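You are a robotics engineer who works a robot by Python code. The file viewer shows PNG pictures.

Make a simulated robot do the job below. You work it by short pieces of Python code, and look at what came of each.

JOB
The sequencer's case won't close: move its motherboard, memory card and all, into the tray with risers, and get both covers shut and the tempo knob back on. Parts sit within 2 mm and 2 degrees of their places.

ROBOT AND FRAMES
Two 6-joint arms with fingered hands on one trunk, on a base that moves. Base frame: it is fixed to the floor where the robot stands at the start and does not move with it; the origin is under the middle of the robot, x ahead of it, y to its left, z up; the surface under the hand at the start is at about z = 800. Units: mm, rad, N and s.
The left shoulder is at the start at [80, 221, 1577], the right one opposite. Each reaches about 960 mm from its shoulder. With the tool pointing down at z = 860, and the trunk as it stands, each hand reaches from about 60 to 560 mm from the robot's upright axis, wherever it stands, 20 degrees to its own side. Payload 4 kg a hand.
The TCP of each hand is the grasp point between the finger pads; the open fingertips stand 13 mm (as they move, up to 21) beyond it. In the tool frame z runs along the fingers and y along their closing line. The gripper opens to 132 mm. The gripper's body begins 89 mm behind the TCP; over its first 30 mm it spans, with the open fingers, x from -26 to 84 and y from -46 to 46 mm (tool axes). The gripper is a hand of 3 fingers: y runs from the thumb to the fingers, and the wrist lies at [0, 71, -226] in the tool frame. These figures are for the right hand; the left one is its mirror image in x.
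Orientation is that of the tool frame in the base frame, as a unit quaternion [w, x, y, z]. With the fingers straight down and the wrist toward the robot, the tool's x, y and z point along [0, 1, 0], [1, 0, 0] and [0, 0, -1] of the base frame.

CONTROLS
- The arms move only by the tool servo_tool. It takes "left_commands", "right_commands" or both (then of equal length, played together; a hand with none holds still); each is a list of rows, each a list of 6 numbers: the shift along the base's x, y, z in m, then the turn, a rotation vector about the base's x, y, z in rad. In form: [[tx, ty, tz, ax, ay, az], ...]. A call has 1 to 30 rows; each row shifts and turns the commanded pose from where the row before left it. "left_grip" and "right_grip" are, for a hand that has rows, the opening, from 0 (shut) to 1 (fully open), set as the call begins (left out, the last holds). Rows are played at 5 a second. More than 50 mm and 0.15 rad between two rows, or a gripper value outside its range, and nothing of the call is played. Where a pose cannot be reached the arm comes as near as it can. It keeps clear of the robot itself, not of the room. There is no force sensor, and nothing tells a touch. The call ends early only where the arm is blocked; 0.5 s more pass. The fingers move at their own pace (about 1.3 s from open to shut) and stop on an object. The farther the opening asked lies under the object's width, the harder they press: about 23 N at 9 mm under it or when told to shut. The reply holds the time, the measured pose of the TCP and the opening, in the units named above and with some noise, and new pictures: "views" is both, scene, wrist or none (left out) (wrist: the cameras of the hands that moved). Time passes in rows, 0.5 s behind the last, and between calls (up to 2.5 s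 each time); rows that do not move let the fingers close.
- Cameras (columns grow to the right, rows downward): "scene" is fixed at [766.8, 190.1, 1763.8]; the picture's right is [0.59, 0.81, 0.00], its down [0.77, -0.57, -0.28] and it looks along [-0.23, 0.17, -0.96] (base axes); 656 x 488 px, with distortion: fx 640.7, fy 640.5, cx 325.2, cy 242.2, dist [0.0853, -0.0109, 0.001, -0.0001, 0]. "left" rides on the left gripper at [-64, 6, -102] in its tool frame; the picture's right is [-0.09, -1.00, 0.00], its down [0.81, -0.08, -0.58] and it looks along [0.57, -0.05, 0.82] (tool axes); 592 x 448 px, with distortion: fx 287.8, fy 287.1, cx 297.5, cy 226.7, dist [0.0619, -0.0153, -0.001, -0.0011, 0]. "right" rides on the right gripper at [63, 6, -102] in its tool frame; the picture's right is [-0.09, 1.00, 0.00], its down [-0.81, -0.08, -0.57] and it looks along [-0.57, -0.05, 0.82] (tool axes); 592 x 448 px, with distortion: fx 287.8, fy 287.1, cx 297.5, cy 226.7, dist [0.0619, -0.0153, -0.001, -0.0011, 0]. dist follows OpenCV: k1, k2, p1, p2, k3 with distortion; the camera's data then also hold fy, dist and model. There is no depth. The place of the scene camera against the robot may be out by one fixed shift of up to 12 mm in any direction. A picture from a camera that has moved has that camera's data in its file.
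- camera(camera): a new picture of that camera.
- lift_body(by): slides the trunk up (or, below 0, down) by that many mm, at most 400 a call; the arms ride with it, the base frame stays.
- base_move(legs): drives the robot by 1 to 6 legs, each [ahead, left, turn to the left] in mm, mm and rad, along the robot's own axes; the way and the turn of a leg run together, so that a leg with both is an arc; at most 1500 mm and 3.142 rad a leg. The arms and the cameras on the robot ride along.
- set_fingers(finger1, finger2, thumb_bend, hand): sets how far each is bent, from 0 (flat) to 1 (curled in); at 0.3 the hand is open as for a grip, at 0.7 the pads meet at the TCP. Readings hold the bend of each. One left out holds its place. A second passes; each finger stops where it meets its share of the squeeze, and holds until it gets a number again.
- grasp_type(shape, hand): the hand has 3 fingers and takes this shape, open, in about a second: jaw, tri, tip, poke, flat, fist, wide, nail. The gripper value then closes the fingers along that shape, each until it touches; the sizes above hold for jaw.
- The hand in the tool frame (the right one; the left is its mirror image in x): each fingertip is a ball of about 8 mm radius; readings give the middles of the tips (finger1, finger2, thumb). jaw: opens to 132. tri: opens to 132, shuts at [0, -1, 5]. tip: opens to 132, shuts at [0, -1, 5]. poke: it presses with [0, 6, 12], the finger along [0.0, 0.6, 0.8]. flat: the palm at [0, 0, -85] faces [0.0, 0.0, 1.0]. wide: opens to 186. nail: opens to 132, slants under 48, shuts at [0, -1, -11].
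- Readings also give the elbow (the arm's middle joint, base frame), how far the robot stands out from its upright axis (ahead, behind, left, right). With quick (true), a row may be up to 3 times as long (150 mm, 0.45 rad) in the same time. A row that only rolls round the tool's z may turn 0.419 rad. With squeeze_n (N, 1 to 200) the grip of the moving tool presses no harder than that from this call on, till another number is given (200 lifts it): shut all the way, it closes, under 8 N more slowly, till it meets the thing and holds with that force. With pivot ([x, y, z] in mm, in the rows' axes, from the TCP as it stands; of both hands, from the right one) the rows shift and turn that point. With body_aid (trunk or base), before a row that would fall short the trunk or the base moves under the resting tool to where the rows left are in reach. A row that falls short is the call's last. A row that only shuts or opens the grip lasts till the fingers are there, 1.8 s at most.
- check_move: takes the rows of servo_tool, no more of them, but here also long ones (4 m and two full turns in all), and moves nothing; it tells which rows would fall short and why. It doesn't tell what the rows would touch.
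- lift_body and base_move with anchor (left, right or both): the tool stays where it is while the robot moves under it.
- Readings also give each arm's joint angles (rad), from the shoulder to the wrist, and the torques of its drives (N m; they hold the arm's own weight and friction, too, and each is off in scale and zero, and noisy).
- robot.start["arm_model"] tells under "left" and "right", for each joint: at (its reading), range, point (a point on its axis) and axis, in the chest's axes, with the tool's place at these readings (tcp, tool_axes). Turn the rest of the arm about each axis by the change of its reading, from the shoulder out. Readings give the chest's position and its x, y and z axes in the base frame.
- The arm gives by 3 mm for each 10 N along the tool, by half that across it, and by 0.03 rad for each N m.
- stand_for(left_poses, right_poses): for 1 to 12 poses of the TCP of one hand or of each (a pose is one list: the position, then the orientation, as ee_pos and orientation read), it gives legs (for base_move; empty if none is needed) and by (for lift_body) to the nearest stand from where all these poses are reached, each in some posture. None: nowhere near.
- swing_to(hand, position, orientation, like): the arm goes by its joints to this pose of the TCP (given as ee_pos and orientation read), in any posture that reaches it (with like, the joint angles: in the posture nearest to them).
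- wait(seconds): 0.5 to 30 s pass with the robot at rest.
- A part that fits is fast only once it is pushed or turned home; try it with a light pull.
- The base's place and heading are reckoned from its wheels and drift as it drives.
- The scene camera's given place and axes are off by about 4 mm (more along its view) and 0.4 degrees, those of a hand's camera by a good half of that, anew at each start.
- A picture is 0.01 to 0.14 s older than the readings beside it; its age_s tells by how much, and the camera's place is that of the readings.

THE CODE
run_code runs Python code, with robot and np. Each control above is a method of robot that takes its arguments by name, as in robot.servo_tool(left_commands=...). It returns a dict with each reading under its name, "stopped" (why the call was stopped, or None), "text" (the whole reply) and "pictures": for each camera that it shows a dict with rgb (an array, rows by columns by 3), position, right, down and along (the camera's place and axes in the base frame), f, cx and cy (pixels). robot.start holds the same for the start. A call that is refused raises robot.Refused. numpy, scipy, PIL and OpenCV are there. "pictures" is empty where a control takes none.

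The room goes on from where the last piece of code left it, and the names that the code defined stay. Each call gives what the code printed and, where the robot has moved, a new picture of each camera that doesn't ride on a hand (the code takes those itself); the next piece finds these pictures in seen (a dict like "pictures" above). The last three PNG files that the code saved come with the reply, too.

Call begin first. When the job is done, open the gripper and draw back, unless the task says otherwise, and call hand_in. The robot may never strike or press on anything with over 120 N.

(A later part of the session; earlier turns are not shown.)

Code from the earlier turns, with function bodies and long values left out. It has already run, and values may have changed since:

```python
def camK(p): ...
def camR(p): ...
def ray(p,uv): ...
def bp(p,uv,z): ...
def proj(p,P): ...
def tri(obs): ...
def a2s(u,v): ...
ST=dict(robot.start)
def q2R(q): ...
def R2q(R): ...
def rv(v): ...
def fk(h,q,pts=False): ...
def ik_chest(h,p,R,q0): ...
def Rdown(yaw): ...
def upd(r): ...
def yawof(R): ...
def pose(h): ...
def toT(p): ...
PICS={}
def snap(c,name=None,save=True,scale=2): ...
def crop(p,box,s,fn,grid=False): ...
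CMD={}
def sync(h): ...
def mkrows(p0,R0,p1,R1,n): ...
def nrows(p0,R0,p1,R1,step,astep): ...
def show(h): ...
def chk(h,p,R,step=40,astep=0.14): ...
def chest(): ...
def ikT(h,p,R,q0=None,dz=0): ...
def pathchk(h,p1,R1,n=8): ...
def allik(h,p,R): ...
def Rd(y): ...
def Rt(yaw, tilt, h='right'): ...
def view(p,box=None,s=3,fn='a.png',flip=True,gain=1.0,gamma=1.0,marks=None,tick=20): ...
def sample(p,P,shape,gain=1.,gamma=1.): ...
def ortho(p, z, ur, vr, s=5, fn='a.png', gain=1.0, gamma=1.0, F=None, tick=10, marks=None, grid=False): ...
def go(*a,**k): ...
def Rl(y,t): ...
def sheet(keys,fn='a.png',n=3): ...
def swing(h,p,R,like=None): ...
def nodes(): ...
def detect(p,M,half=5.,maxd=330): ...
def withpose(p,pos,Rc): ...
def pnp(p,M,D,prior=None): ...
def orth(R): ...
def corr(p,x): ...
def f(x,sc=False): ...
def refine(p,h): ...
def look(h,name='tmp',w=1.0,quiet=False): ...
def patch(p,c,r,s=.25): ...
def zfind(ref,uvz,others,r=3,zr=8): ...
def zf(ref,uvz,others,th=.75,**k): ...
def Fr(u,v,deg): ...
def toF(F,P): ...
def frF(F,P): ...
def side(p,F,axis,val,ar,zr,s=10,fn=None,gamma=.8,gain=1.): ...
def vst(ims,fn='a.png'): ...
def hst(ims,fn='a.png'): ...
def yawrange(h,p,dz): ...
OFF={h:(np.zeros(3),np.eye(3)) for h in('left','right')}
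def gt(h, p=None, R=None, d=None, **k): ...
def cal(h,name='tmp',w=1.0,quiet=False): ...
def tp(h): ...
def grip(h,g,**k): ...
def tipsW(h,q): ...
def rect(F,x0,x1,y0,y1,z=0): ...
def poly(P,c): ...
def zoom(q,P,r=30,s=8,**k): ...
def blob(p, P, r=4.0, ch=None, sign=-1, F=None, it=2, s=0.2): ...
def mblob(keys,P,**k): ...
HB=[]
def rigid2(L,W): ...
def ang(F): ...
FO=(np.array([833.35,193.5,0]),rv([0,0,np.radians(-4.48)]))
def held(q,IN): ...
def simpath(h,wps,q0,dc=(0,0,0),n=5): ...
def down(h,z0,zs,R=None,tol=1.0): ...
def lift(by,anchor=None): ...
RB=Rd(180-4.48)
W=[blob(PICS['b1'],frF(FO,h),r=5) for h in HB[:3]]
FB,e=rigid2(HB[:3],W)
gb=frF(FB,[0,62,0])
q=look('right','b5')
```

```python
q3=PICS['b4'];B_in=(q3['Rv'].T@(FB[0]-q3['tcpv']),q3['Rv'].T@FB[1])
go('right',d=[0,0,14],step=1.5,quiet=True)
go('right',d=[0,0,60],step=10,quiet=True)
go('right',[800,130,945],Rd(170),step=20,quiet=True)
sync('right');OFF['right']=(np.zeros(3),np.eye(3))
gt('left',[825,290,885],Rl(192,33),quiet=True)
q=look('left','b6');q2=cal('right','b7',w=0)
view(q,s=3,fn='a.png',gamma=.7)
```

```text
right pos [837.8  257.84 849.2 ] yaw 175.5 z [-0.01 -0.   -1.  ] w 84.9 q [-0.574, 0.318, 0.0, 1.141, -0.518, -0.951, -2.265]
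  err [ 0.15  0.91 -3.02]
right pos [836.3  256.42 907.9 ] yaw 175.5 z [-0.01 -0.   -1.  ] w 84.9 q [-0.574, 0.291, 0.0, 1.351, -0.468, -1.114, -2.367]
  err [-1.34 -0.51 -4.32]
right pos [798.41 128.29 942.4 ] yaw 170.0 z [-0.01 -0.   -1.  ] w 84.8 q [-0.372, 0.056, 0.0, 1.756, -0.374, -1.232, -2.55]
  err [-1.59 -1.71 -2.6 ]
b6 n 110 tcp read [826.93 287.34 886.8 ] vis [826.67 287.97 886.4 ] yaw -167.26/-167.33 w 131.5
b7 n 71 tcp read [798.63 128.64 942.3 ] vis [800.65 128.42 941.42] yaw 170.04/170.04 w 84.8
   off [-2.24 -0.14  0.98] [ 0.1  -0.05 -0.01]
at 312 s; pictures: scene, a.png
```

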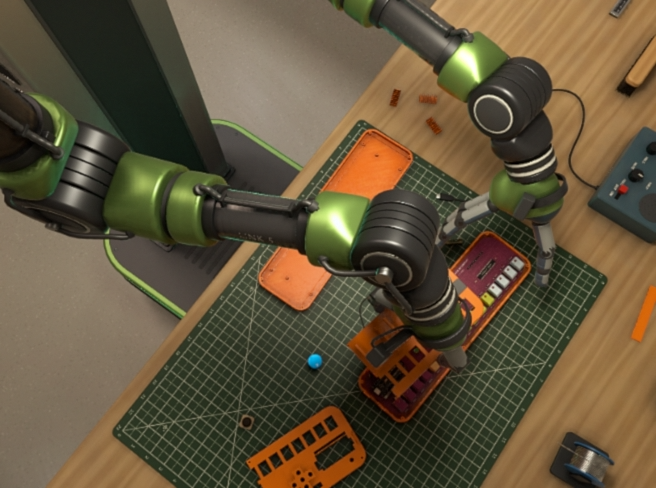

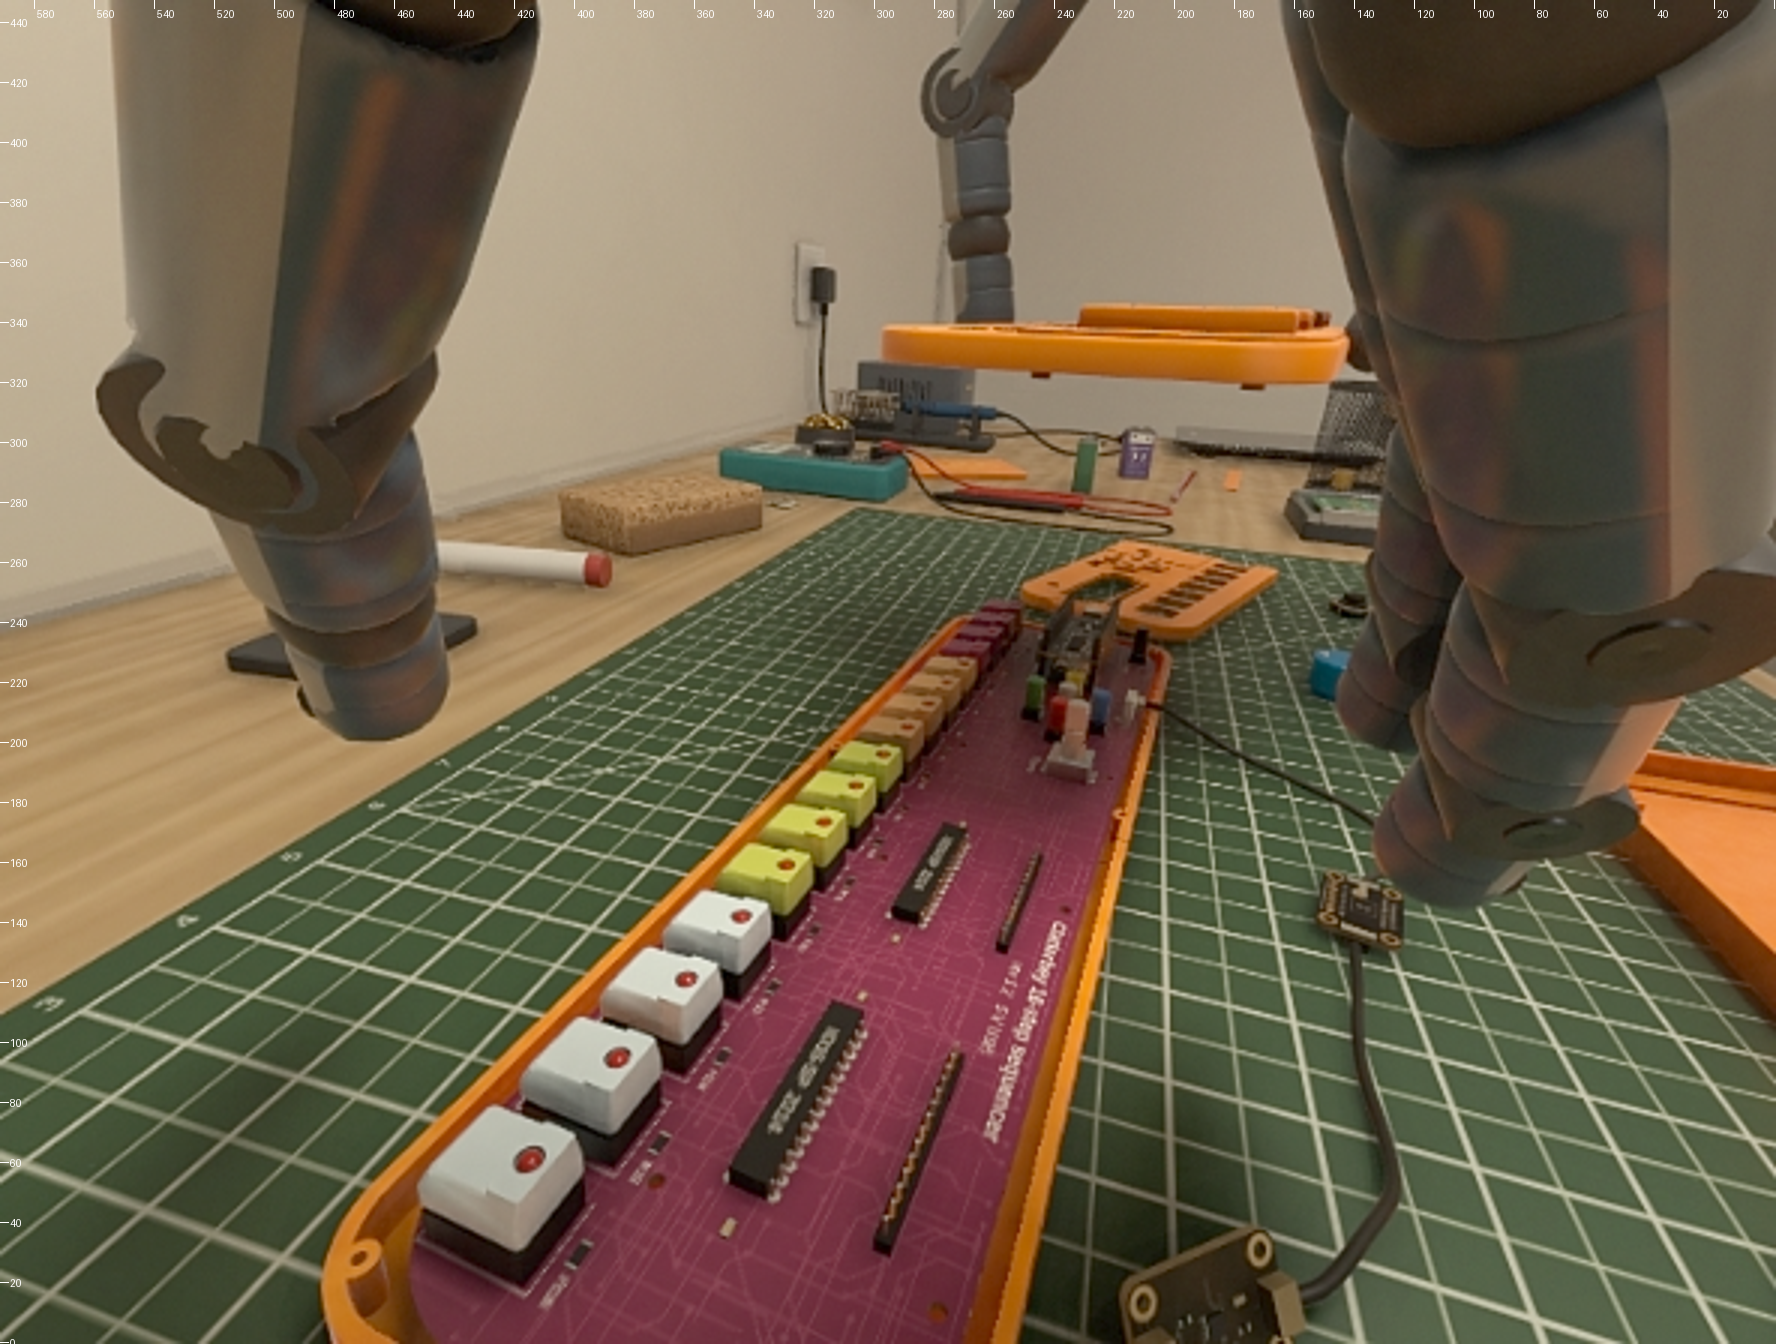

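```python
gt('right',[700,-50,920],Rd(140),step=20,astep=.08,quiet=True)
upd(robot.grasp_type(shape='wide',hand='left'))
for i,(p,R) in enumerate([([830,290,900],Rl(200,-12)),([820,200,915],Rl(230,-15)),([825,120,895],Rl(185,-15)),([835,215,890],Rl(160,-10))]):
    try:
        gt('left',p,R,quiet=True); look('left','f%d'%i)
    except Exception as e: print(i,str(e)[:200])
sheet(['f0','f1','f2','f3'],n=2)
ortho(PICS['f1'],812,(-55,55),(-165,165),s=5,fn='b.png',F=FO,gamma=.7)
```

```text
right pos [696.99 -46.68 922.9 ] yaw 140.1 z [ 0.  0. -1.] w 84.8 q [-0.017, -0.272, 0.0, 2.023, -0.473, -1.234, -2.356]
  err [-0.77  3.46  1.92]
f0 n 285 tcp read [832.51 286.75 902.2 ] vis [832.47 287.06 901.71] yaw -159.91/-159.94 w 183.4
f1 n 319 tcp read [821.24 196.38 916.4 ] vis [823.01 197.11 915.81] yaw -129.81/-129.82 w 183.4
f2 n 319 tcp read [827.33 117.22 894.8 ] vis [827.84 117.15 895.2 ] yaw -174.79/-174.83 w 183.4
f3 n 302 tcp read [837.61 211.15 891.  ] vis [837.14 212.06 891.02] yaw 160.17/160.13 w 183.4
at 327 s; pictures: scene, a.png, b.png
```

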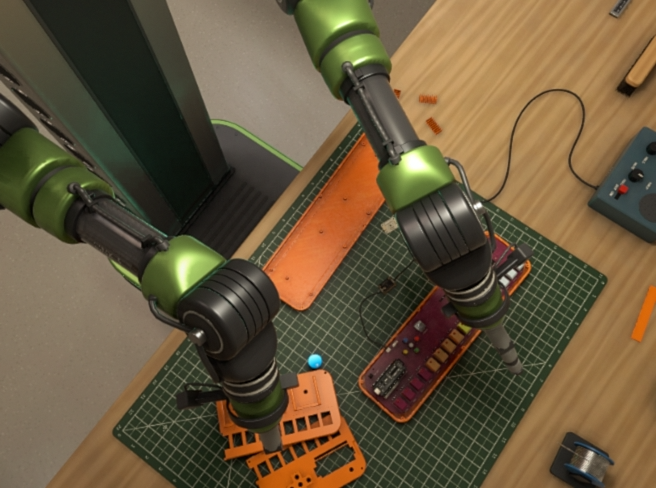

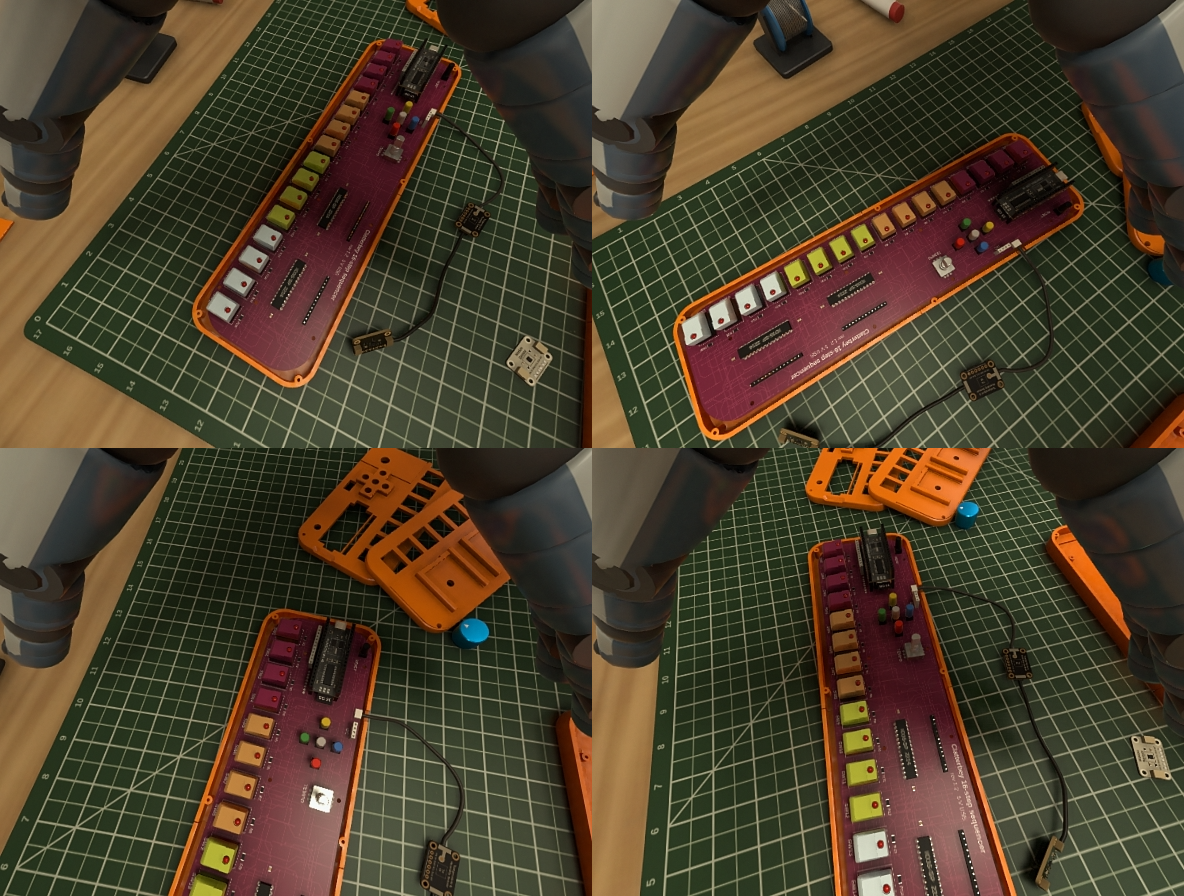

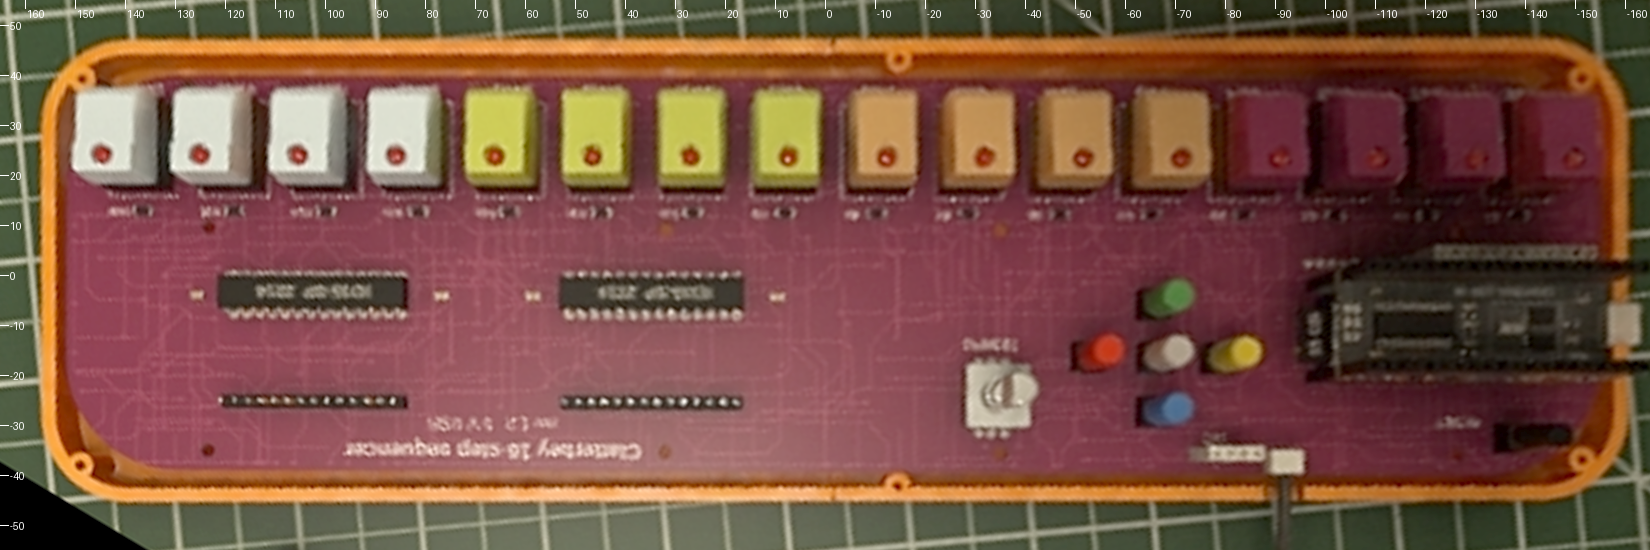

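```python
gt('left',[780,380,960],Rl(205,0),quiet=True)
q=look('right','g0');print(ST['right_fingertips'])
view(q,s=2,fn='a.png');view(PICS['b7'],s=1,fn='b.png')
```

```text
g0 n 191 tcp read [698.1  -48.81 922.  ] vis [697.78 -47.37 921.5 ] yaw 140.09/140.08 w 66.1
[[12.2, 40.3, 4.0], [-11.7, 41.4, 4.3], [-0.5, -41.6, 3.5]]
at 330 s; pictures: scene, a.png, b.png
```

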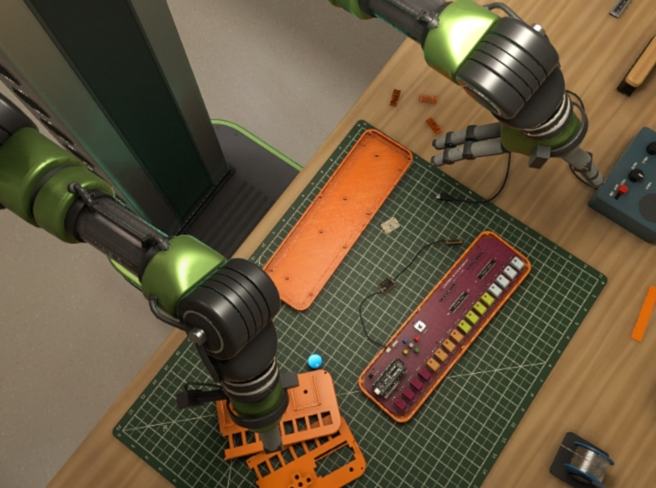

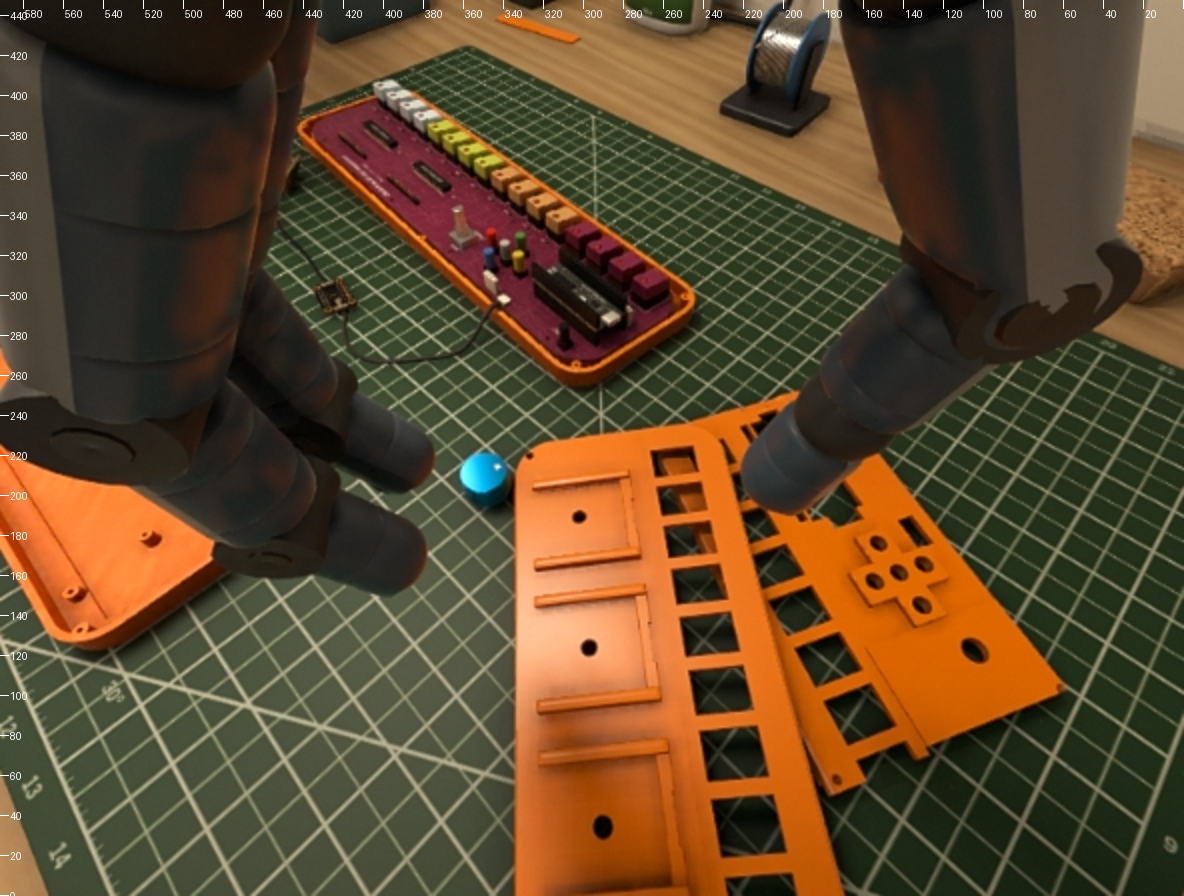

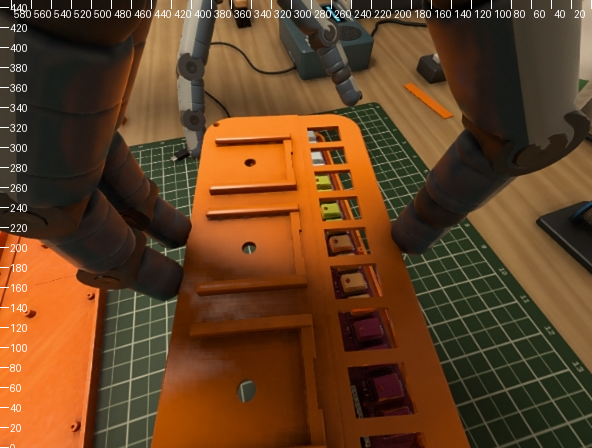

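```python
for k in('b4','b5','b7'):
    Fh=held(PICS[k],B_in)
    print(k,[np.round(blob(PICS[k],h,r=5,F=Fh)-h,2)[:2] for h in HB[:3]])
grip('right',.84)
gt('right',[700,-60,885],Rd(110),quiet=True);look('right','g1')
gt('right',[720,-30,885],Rd(160),quiet=True);look('right','g2')
gt('right',[690,-50,865],Rt(100,25),quiet=True);look('right','g3')
sheet(['g0','g1','g2','g3'],n=2)
ortho(PICS['g0'],815,(600,860),(-190,80),s=4,fn='b.png')
```

```text
b4 [array([-0.61,  0.08]), array([-0.62, -0.14]), array([-0.54,  0.18])]
b5 [array([-0.63,  0.02]), array([-0.6 , -0.25]), array([-0.46, -0.72])]
b7 [array([-0.33,  0.17]), array([-0.58, -0.01]), array([-0.47, -0.82])]
right w 112.3 [[12.0, 62.6, 5.7], [-11.1, 62.8, 5.1], [-0.3, -63.8, 5.2]] [0.37, 0.37, 0.36] t 330.5
g1 n 143 tcp read [699.17 -59.1  884.7 ] vis [698.98 -58.07 885.91] yaw 110.14/110.19 w 112.4
g2 n 200 tcp read [718.36 -28.33 886.3 ] vis [719.68 -28.74 885.92] yaw 160.15/160.02 w 112.4
g3 n 82 tcp read [687.85 -48.74 866.1 ] vis [687.54 -49.02 865.49] yaw 100.26/100.23 w 112.8
at 340 s; pictures: scene, a.png, b.png
```

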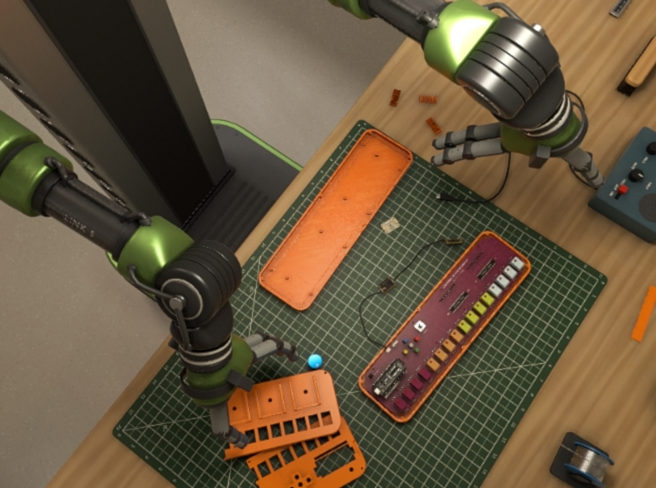

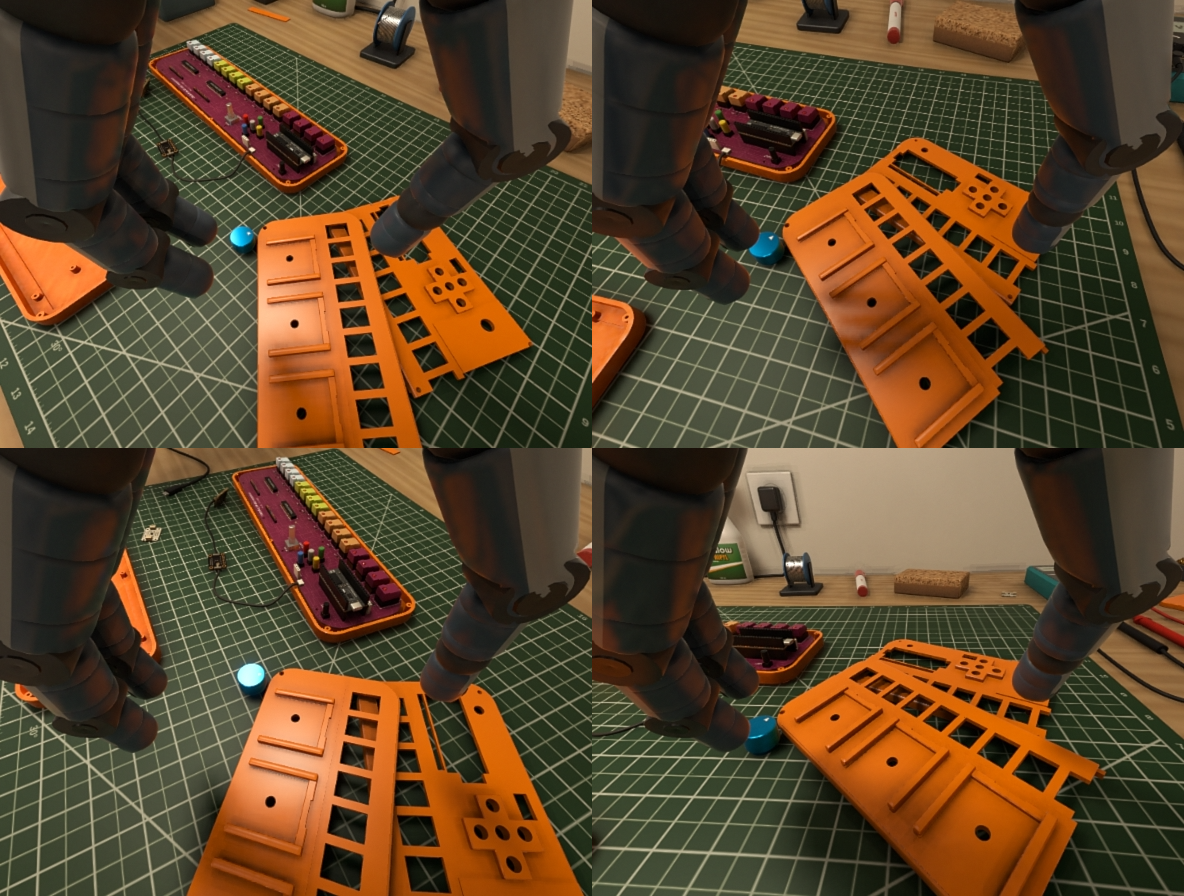

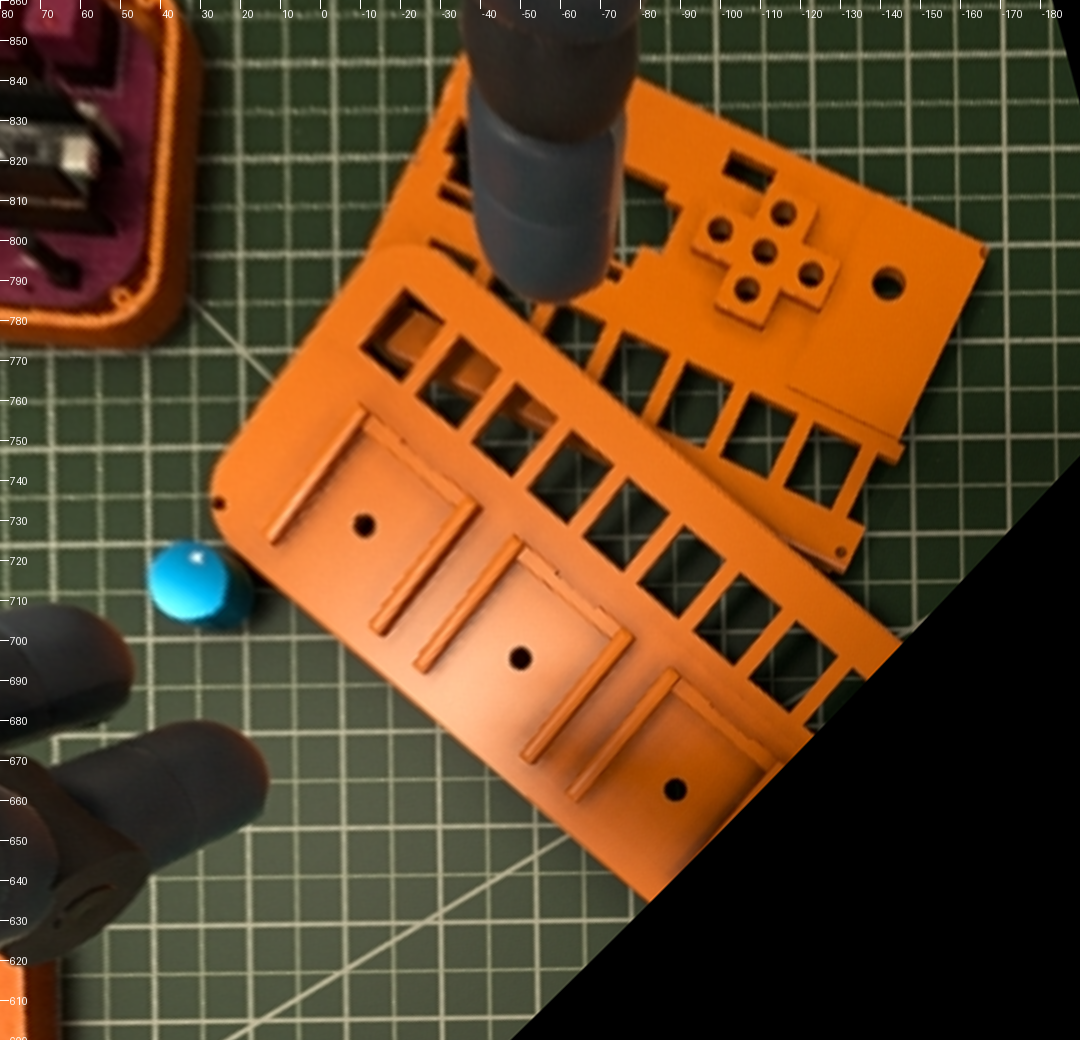

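```python
O=['g0','g1','g2','g3']
for n,c in [('h3',(728.7,-11.2,815)),('h2',(695.5,-50.2,815)),('h1',(662.7,-89,815)),('corner',(734.3,25.5,815)),('k',(687,-132,815)),('k2',(774.5,-21.5,815)),('k3',(740.5,-75.5,815)),('k4',(704.5,-117.5,815)),('Ahole',(789.3,-142.3,815))]:
    print(n,zf('g0',c,['g1','g2','g3'],r=3.5,zr=10,th=.6))
```

```text
h3 (array([729.06, -10.81, 814.  ]), [('g1', 813.8), ('g2', 814.0), ('g3', 814.0)])
h2 (array([695.7, -50. , 814. ]), [('g1', 814.0), ('g2', 814.0), ('g3', 814.0)])
h1 (array([662.74, -88.99, 814.  ]), [('g1', 814.2), ('g3', 813.8)])
corner (array([735.83,  27.77, 811.  ]), [('g1', 810.6), ('g2', 811.0), ('g3', 811.4)])
k None
k2 (array([776.  , -20.62, 812.4 ]), [('g1', 810.0), ('g2', 812.4), ('g3', 812.4)])
k3 (array([738.76, -75.83, 819.2 ]), [('g1', 819.2), ('g2', 819.4), ('g3', 819.0)])
k4 (array([ 703.47, -116.97,  819.3 ]), [('g1', 819.2), ('g3', 819.4)])
Ahole None
at 340 s; pictures: none, as the robot has not moved
```

```python
RBf=rv([0,0,np.radians(-40.3)])@rv([0,np.radians(-6.6),0])
FBf=(np.array([695.7,-50,814.])-RBf@HB[1],RBf)
print(frF(FBf,[[-45.5,62,824.3],[45.5,62,824.3],[33,62,824.3],[-52,62,826.5],[52,62,823]]))
Rg=rv([0,0,np.radians(-40.3)])@rv([0,np.radians(-5.2),0])@Rd(180)
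mid=frF(FBf,[0,64,825]);print(mid)
tipsT=np.array([[12,52,5],[-12,52,5],[0,-52,3.7]])
pg=mid-Rg@[0,0,5]; pg[2]+=811.6-(pg+Rg@tipsT[0])[2]
print(pg,pg+tipsT@Rg.T)
gt('right',[700,-60,870],Rg,grip=.77,quiet=True)
gt('right',pg+[0,0,18],Rg,step=10,quiet=True);cal('right','g4')
gt('right',pg+[0,0,5],Rg,step=4,quiet=True);q=cal('right','g5');print(tipsW('right',q),toF(FBf,tipsW('right',q)),ST['right_joint torques'])
view(q,s=2)
```

```text
[[674.78 -32.9  810.22]
 [743.73 -91.37 820.68]
 [734.26 -83.34 819.24]
 [669.67 -28.56 811.66]
 [748.77 -95.64 820.13]]
[710.49 -60.56 816.14]
[710.14 -60.26 821.29] [[663.23 -36.21 811.6 ]
 [678.75 -17.91 811.6 ]
 [749.89 -93.97 822.32]]
g4 n 93 tcp read [708.21 -60.68 840.8 ] vis [708.83 -58.71 840.32] yaw 139.64/139.64 w 100.0
   off [-0.93 -1.69 -0.05] [0.18 0.08 0.05]
g5 n 67 tcp read [708.92 -59.43 825.8 ] vis [709.51 -59.66 826.26] yaw 140.06/140.11 w 100.0
   off [-0.3  -2.29 -0.02] [-0.14 -0.21 -0.36]
[[657.61 -32.56 816.65]
 [672.35 -13.08 816.48]
 [754.6  -98.26 827.  ]] [[-57.99  51.15 832.22]
 [-59.36  75.54 832.21]
 [ 58.89  63.78 829.11]] [-2.1, 5.47, 0.09, 7.39, -0.42, 0.47, 0.17]
at 346 s; pictures: scene, a.png
```

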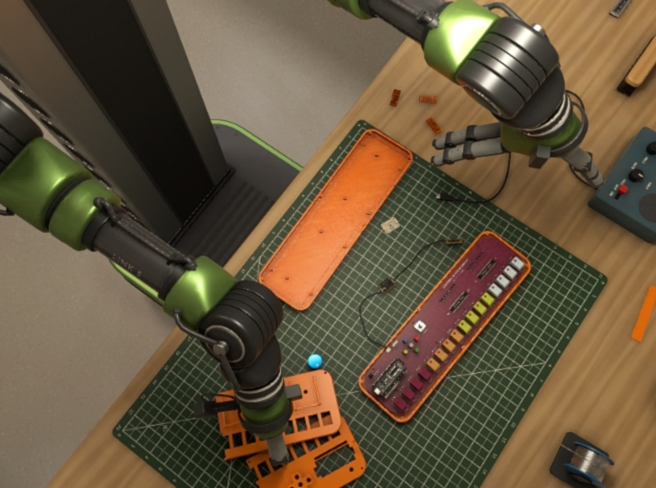

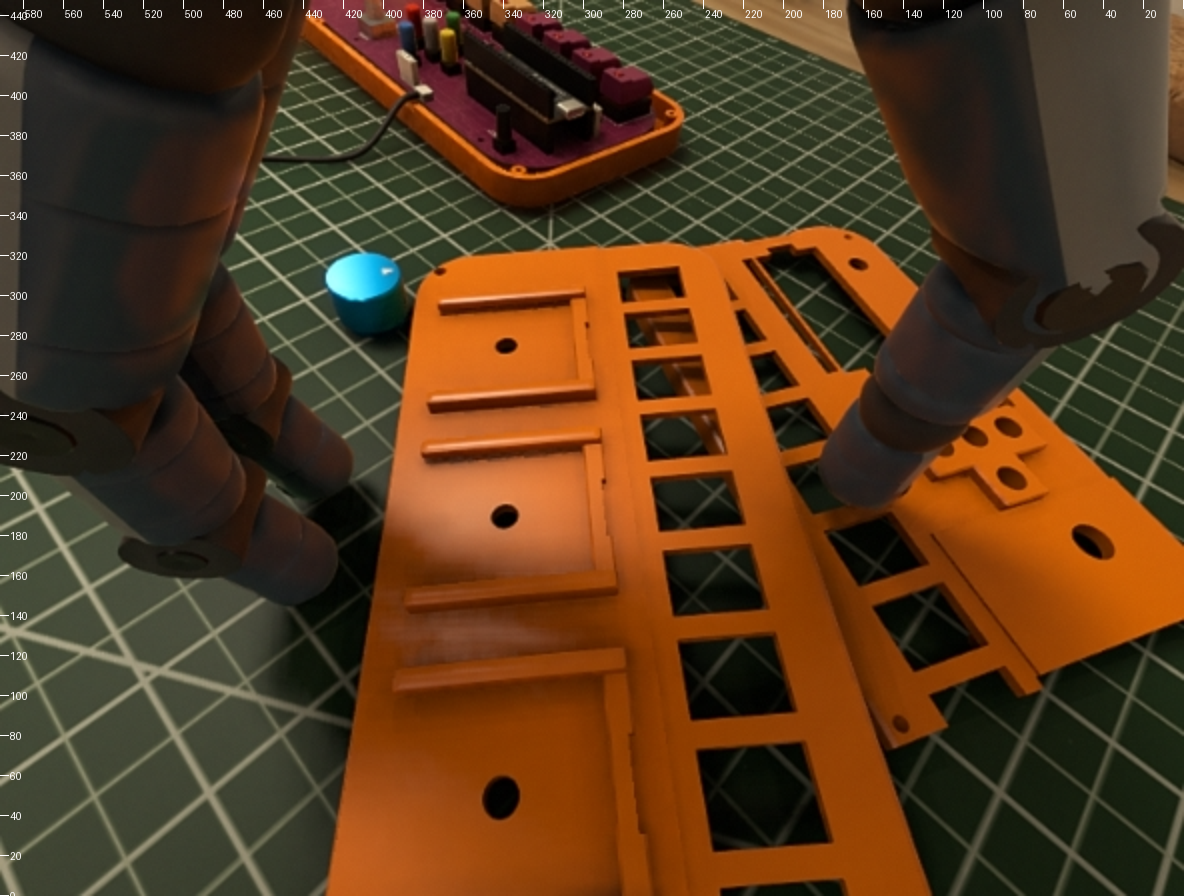

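```python
Rg=rv([0,0,np.radians(-40.3)])@rv([0,np.radians(-3.8),0])@Rd(180)
pg=mid-Rg@[0,0,5]; pg[2]+=811.4-(pg+Rg@tipsT[0])[2]
gt('right',pg+[0,0,2],Rg,step=2,astep=.02,quiet=True);q=look('right',w=.5);print(ST['right_joint torques'])
gt('right',pg+[0,0,-1],Rg,step=1.5,quiet=True);q=look('right',w=.5);print(tipsW('right',q),ST['right_joint torques'])
grip('right',.5,squeeze_n=8)
q=look('right','g6',w=.5);print(toF(FBf,tipsW('right',q)),ST['right_joint torques'])
go('right',d=[0,0,6],step=1.5,quiet=True)
q=look('right','g7',w=.5)
hst([view(PICS[k],(160,0,460,330),s=3,fn=None) for k in('g6','g7')])
```

```text
tmp n 56 tcp read [711.16 -61.29 821.9 ] vis [710.4  -60.98 821.16] yaw 139.48/139.43 w 100.0
[-2.31, 5.86, 0.29, 7.47, -0.4, 0.48, 0.14]
right pos [711.34 -60.4  820.3 ] yaw 139.6 z [ 0.05 -0.04 -1.  ] w 99.9 q [-0.005, -0.241, 0.0, 1.681, -0.621, -0.925, -2.15]
  err [1.4  2.23 1.48]
tmp n 58 tcp read [709.69 -60.3  820.  ] vis [710.88 -60.63 820.72] yaw 139.48/139.58 w 102.3
[[658.98 -31.52 810.7 ]
 [674.45 -13.17 811.04]
 [755.61 -99.64 820.26]] [-2.28, 3.97, 0.27, 5.03, 0.12, 0.32, 0.24]
right w 85.9 [[12.0, 53.3, 4.3], [-11.7, 54.3, 4.4], [-0.1, -48.9, 4.5]] [0.42, 0.42, 0.46] t 350.6
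g6 n 54 tcp read [711.19 -59.52 820.8 ] vis [710.38 -60.17 820.42] yaw 139.64/139.53 w 86.0
[[-53.33  52.39 827.65]
 [-54.26  76.1  827.64]
 [ 48.77  64.19 822.34]] [-2.0, 4.66, 0.35, 5.66, -0.37, 0.48, 0.18]
g7 n 59 tcp read [710.   -61.66 823.  ] vis [710.74 -61.96 823.81] yaw 139.48/139.49 w 86.6
at 353 s; pictures: scene, a.png
```

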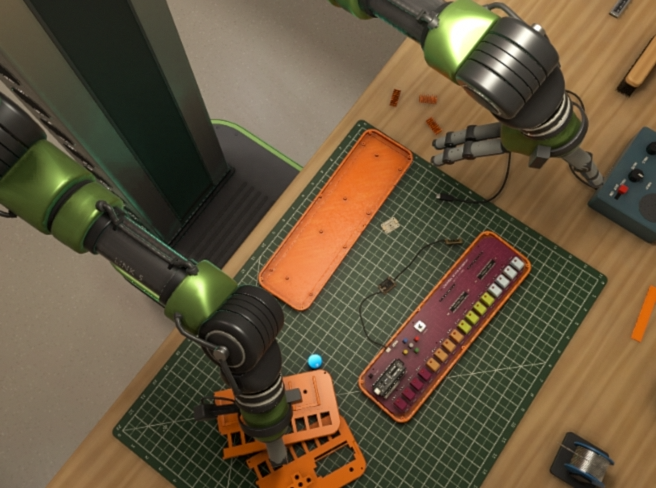

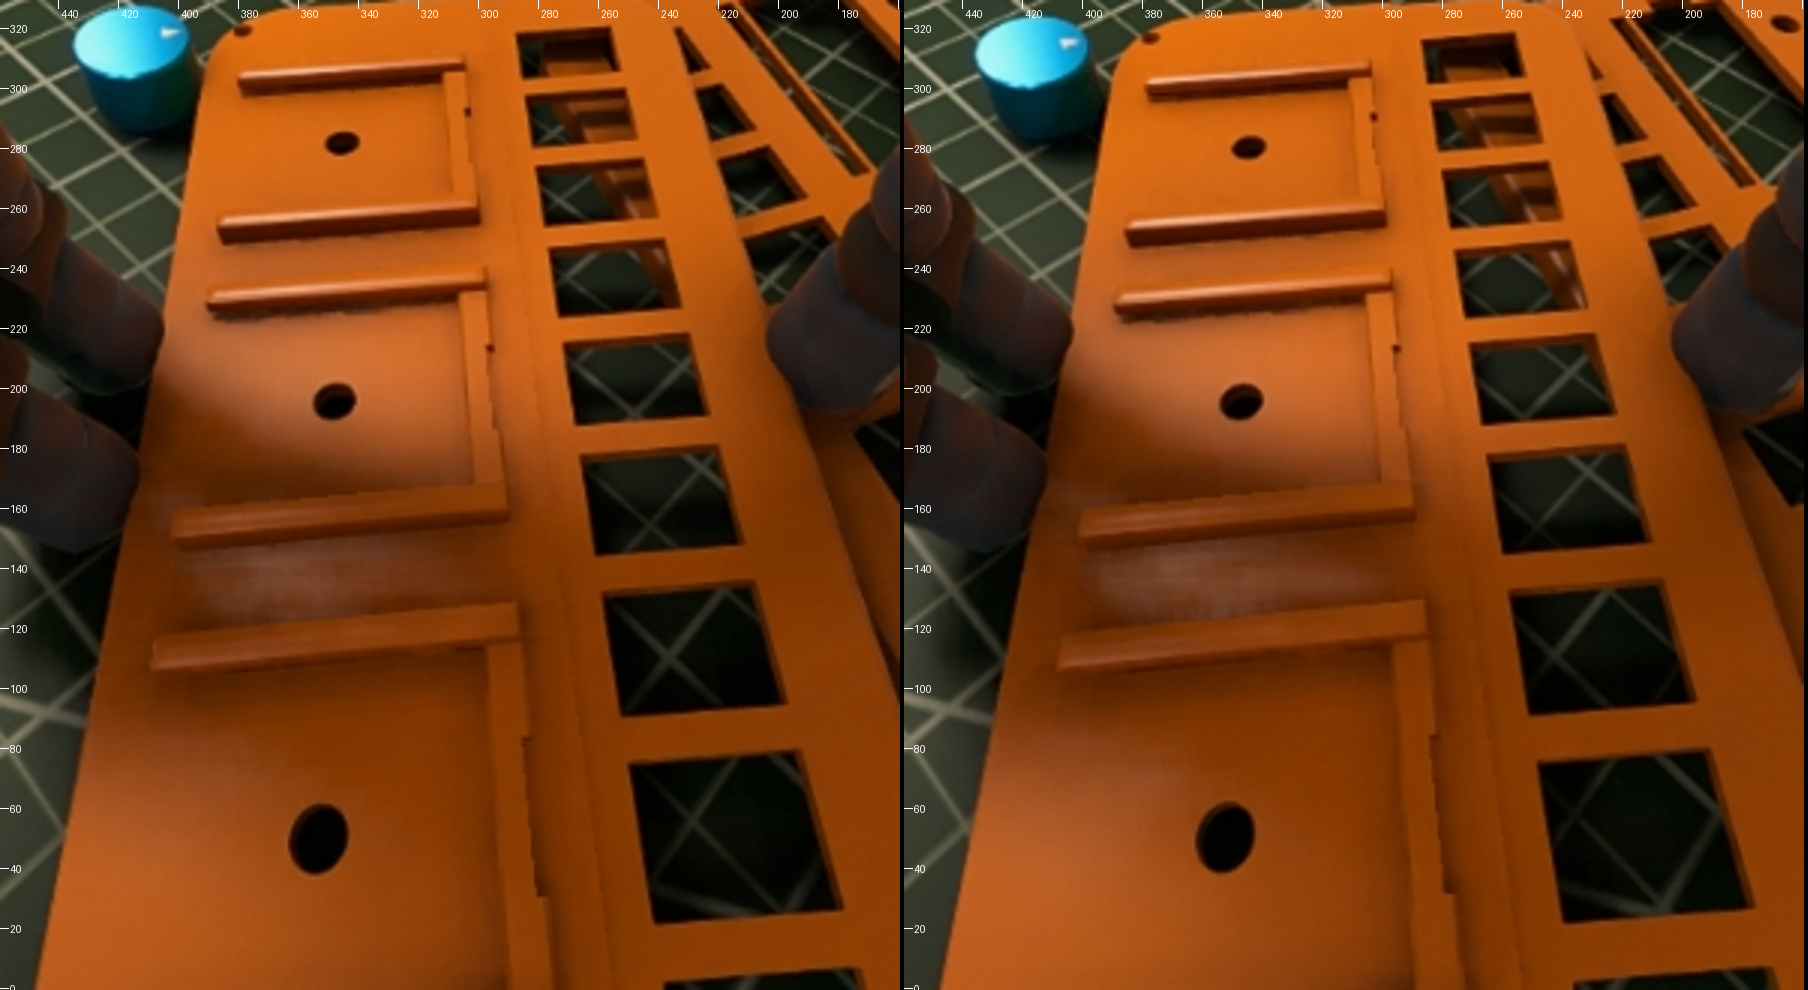

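```python
go('right',d=[0,0,8],step=2,quiet=True)
go('right',d=[-25,-28,0],step=8,quiet=True);print(ST['right_grip_width'])
Rl_=rv([0,0,np.radians(-17)])@rv([0,np.radians(2.6),0])@Rd(180)
gt('right',[640,-85,830],Rg,step=10,quiet=True,check=False)
gt('right',[603,-72,825],Rl_,step=8,astep=.06,quiet=True);print(ST['right_grip_width'])
q=cal('right','g8',w=.5)
view(q,s=2)
```

```text
86.6
86.6
g8 n 84 tcp read [602.71 -73.9  824.9 ] vis [603.4  -73.73 824.44] yaw 162.58/162.50 w 86.6
   off [-0.7  -0.56  0.54] [0.09 0.08 0.13]
at 359 s; pictures: scene, a.png
```

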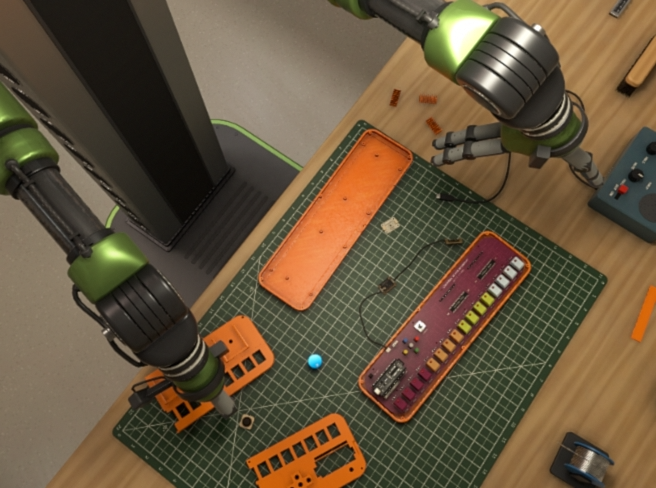

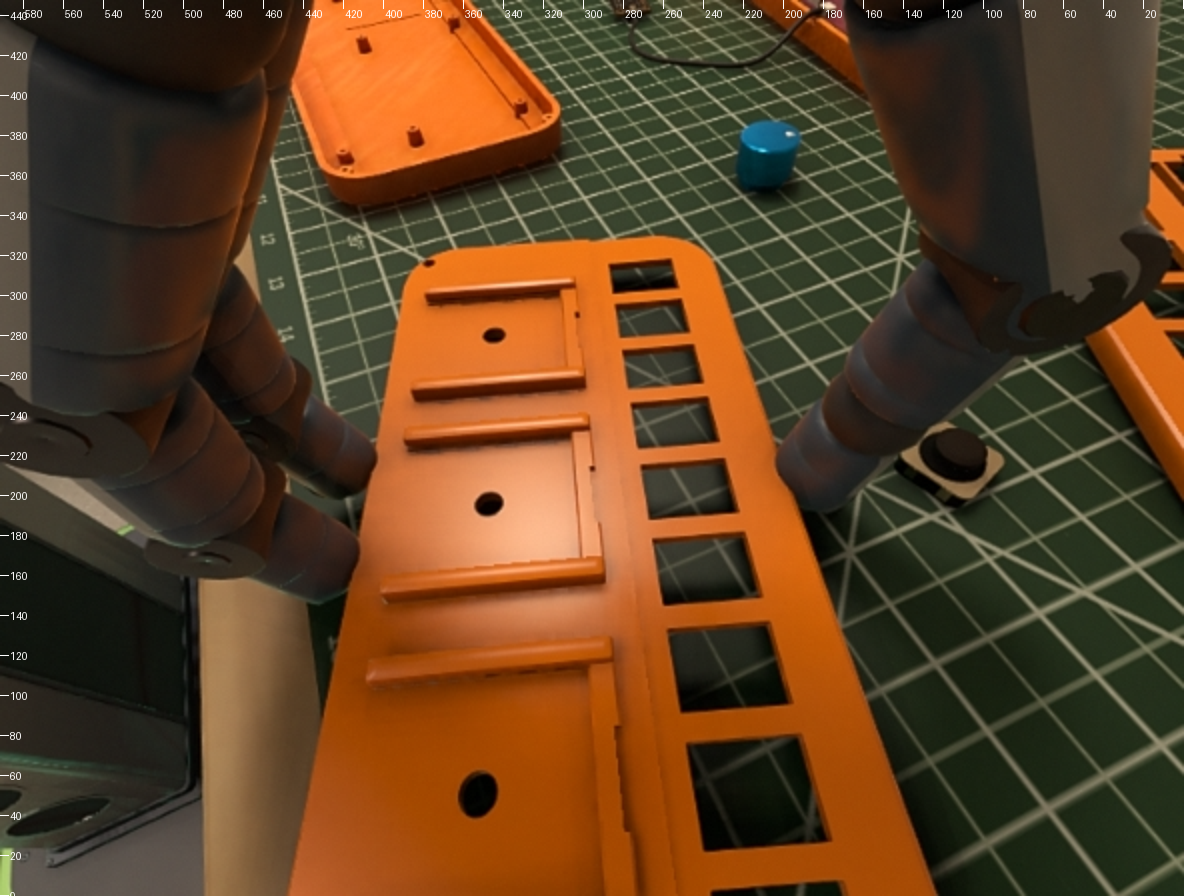

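```python
gt('right',[603,-72,819.5],Rl_,step=2,quiet=True)
def rep(n):
    q=look('right',w=.5,quiet=True);Fh=held(q,B_in)
    print(n,ST['t'],q['tcpv'][2].round(1),ST['right_grip_width'],ST['right_bend'],[np.round(blob(q,np.array(h)+[-2,-2,0],r=6,F=Fh,it=3)-h,2)[:2] for h in HB[:3]])
rep('start')
upd(robot.wait(seconds=15));rep('wait')
go('left',d=[0,10,0],quiet=True);rep('leftmove')
upd(robot.grasp_type(shape='jaw',hand='left'));rep('shape')
upd(robot.wait(seconds=5));rep('wait')
```

```text
start 361.0 820.3 86.6 [0.42, 0.42, 0.46] [array([-2.79, -1.4 ]), array([-2.34, -2.01]), array([-1.91, -4.46])]
wait 376.5 820.3 86.6 [0.42, 0.42, 0.46] [array([-2.79, -1.4 ]), array([-2.34, -2.02]), array([-1.9 , -4.48])]
leftmove 377.7 820.3 86.6 [0.42, 0.42, 0.46] [array([-2.8, -1.4]), array([-2.34, -2.02]), array([-1.9 , -4.48])]
shape 379.1 820.3 86.6 [0.42, 0.42, 0.46] [array([-2.8, -1.4]), array([-2.34, -2.02]), array([-1.9 , -4.48])]
wait 384.6 820.3 86.6 [0.42, 0.42, 0.46] [array([-2.8, -1.4]), array([-2.34, -2.02]), array([-1.9 , -4.49])]
at 385 s; pictures: scene
```

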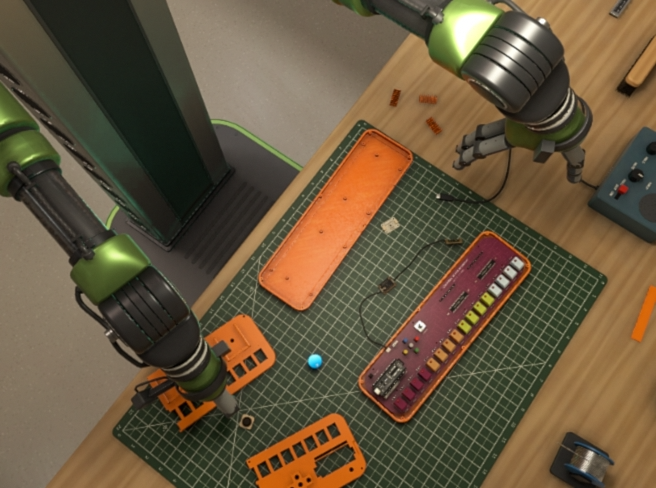

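```python
t0=ST['right_joint torques'][3]
for i in range(4):
    go('right',d=[0,0,-1.3],quiet=True)
    q=look('right',w=.5,quiet=True);print(q['tcpv'],ST['right_joint torques'])
    if ST['right_joint torques'][3]<t0-.7: break
grip('right',.79)
go('right',d=[0,0,8],step=3,quiet=True)
go('right',d=[0,0,60],step=15,quiet=True)
q=cal('right','g9')
O=['f0','f1','f2','f3','b0','x1','b6']
for n,c in [('hole',(9.3,123.5,812)),('hole',(-35,123.5,812)),('hole',(9,32,812)),('hole',(-35.3,32.3,812)),('hole',(9,-35,812)),('hole',(-35.5,-35,812)),('text',(-34.5,70,812)),('text',(-35,-125,812)),('text',(-29.5,-126,812)),('chip',(-3.5,35,812)),('sip',(-25.3,20,812)),('enc',(-29,-30,812)),('shaft',(-23,-39,812)),('led',(23.7,7.5,812)),('led',(24,145,812)),('led',(23.5,-91,812)),('boss',(43,-14.5,812)),('boss',(-41.3,-14.5,812)),('boss',(39.3,149,812)),('boss',(-38,149,812)),('boss',(39.3,-151,812)),('boss',(-37,-151,812)),('card',(-11,-98,812))]:
    r=zf('f1',frF(FO,c),[k for k in O if k!='f1'],r=2.5,zr=28 if n in('shaft','led') else 12,th=.7)
    print(n,None if r is None else (toF(FO,r[0]),[x[1] for x in r[1]]))
```

```text
[604.04 -72.23 819.46] [-2.27, 1.24, 0.26, 7.51, -0.07, 0.65, 0.19]
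[604.19 -71.7  818.55] [-2.36, 0.07, 0.08, 6.18, 0.07, 0.42, 0.13]
right w 107.8 [[12.5, 59.8, 4.8], [-12.1, 60.1, 5.6], [-0.8, -66.6, 3.7]] [0.38, 0.38, 0.37] t 388.3
g9 n 143 tcp read [602.26 -69.99 886.3 ] vis [604.09 -70.52 886.72] yaw 162.98/162.99 w 103.9
   off [-1.79 -2.04 -1.29] [ 0.25 -0.35  0.13]
hole (array([  8.51, 121.89, 815.4 ]), [815.4])
hole (array([-35.11, 121.89, 815.4 ]), [815.4])
hole (array([  8.31,  31.83, 815.  ]), [815.0])
hole (array([-35.41,  32.08, 815.7 ]), [816.0, 815.4])
hole (array([  8.4 , -34.36, 814.6 ]), [814.6])
hole (array([-35.59, -34.24, 815.1 ]), [815.0, 815.2])
text (array([-34.61,  69.21, 815.4 ]), [815.4, 815.4, 815.2])
text (array([ -35.1 , -122.97,  815.1 ]), [814.6, 816.0, 815.6, 814.4])
text (array([ -29.68, -123.89,  815.2 ]), [815.2, 815.4, 815.2, 815.6, 815.2, 815.2])
chip (array([ -4.83,  34.45, 819.6 ]), [819.6, 819.6, 819.4])
sip None
enc (array([-29.52, -28.03, 820.8 ]), [820.8, 821.0, 821.0, 820.8, 820.8])
shaft (array([-25.13, -32.43, 836.8 ]), [804.2, 837.0, 836.8, 836.8, 815.6])
led (array([ 18.39,   8.45, 829.8 ]), [829.8, 829.4, 830.0, 829.8, 829.6, 829.8])
led (array([ 18.66, 134.81, 829.8 ]), [829.8, 829.8, 829.8, 829.8])
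led (array([ 18.15, -81.97, 830.  ]), [830.0])
boss (array([ 41.46, -13.89, 816.  ]), [816.2, 816.2, 815.8, 816.0, 816.0])
boss (array([-41.31, -13.82, 816.4 ]), [816.4, 816.4, 816.2, 816.0, 816.4])
boss (array([ 37.75, 146.52, 816.2 ]), [816.2, 816.2])
boss (array([-38.08, 146.4 , 816.4 ]), [816.4])
boss (array([  37.75, -147.75,  816.2 ]), [816.2, 816.2, 816.2, 816.4])
boss (array([ -37.09, -147.75,  816.2 ]), [816.2, 816.2])
card (array([-12.52, -92.24, 822.8 ]), [822.8, 822.8, 823.0])
at 392 s; pictures: scene
```

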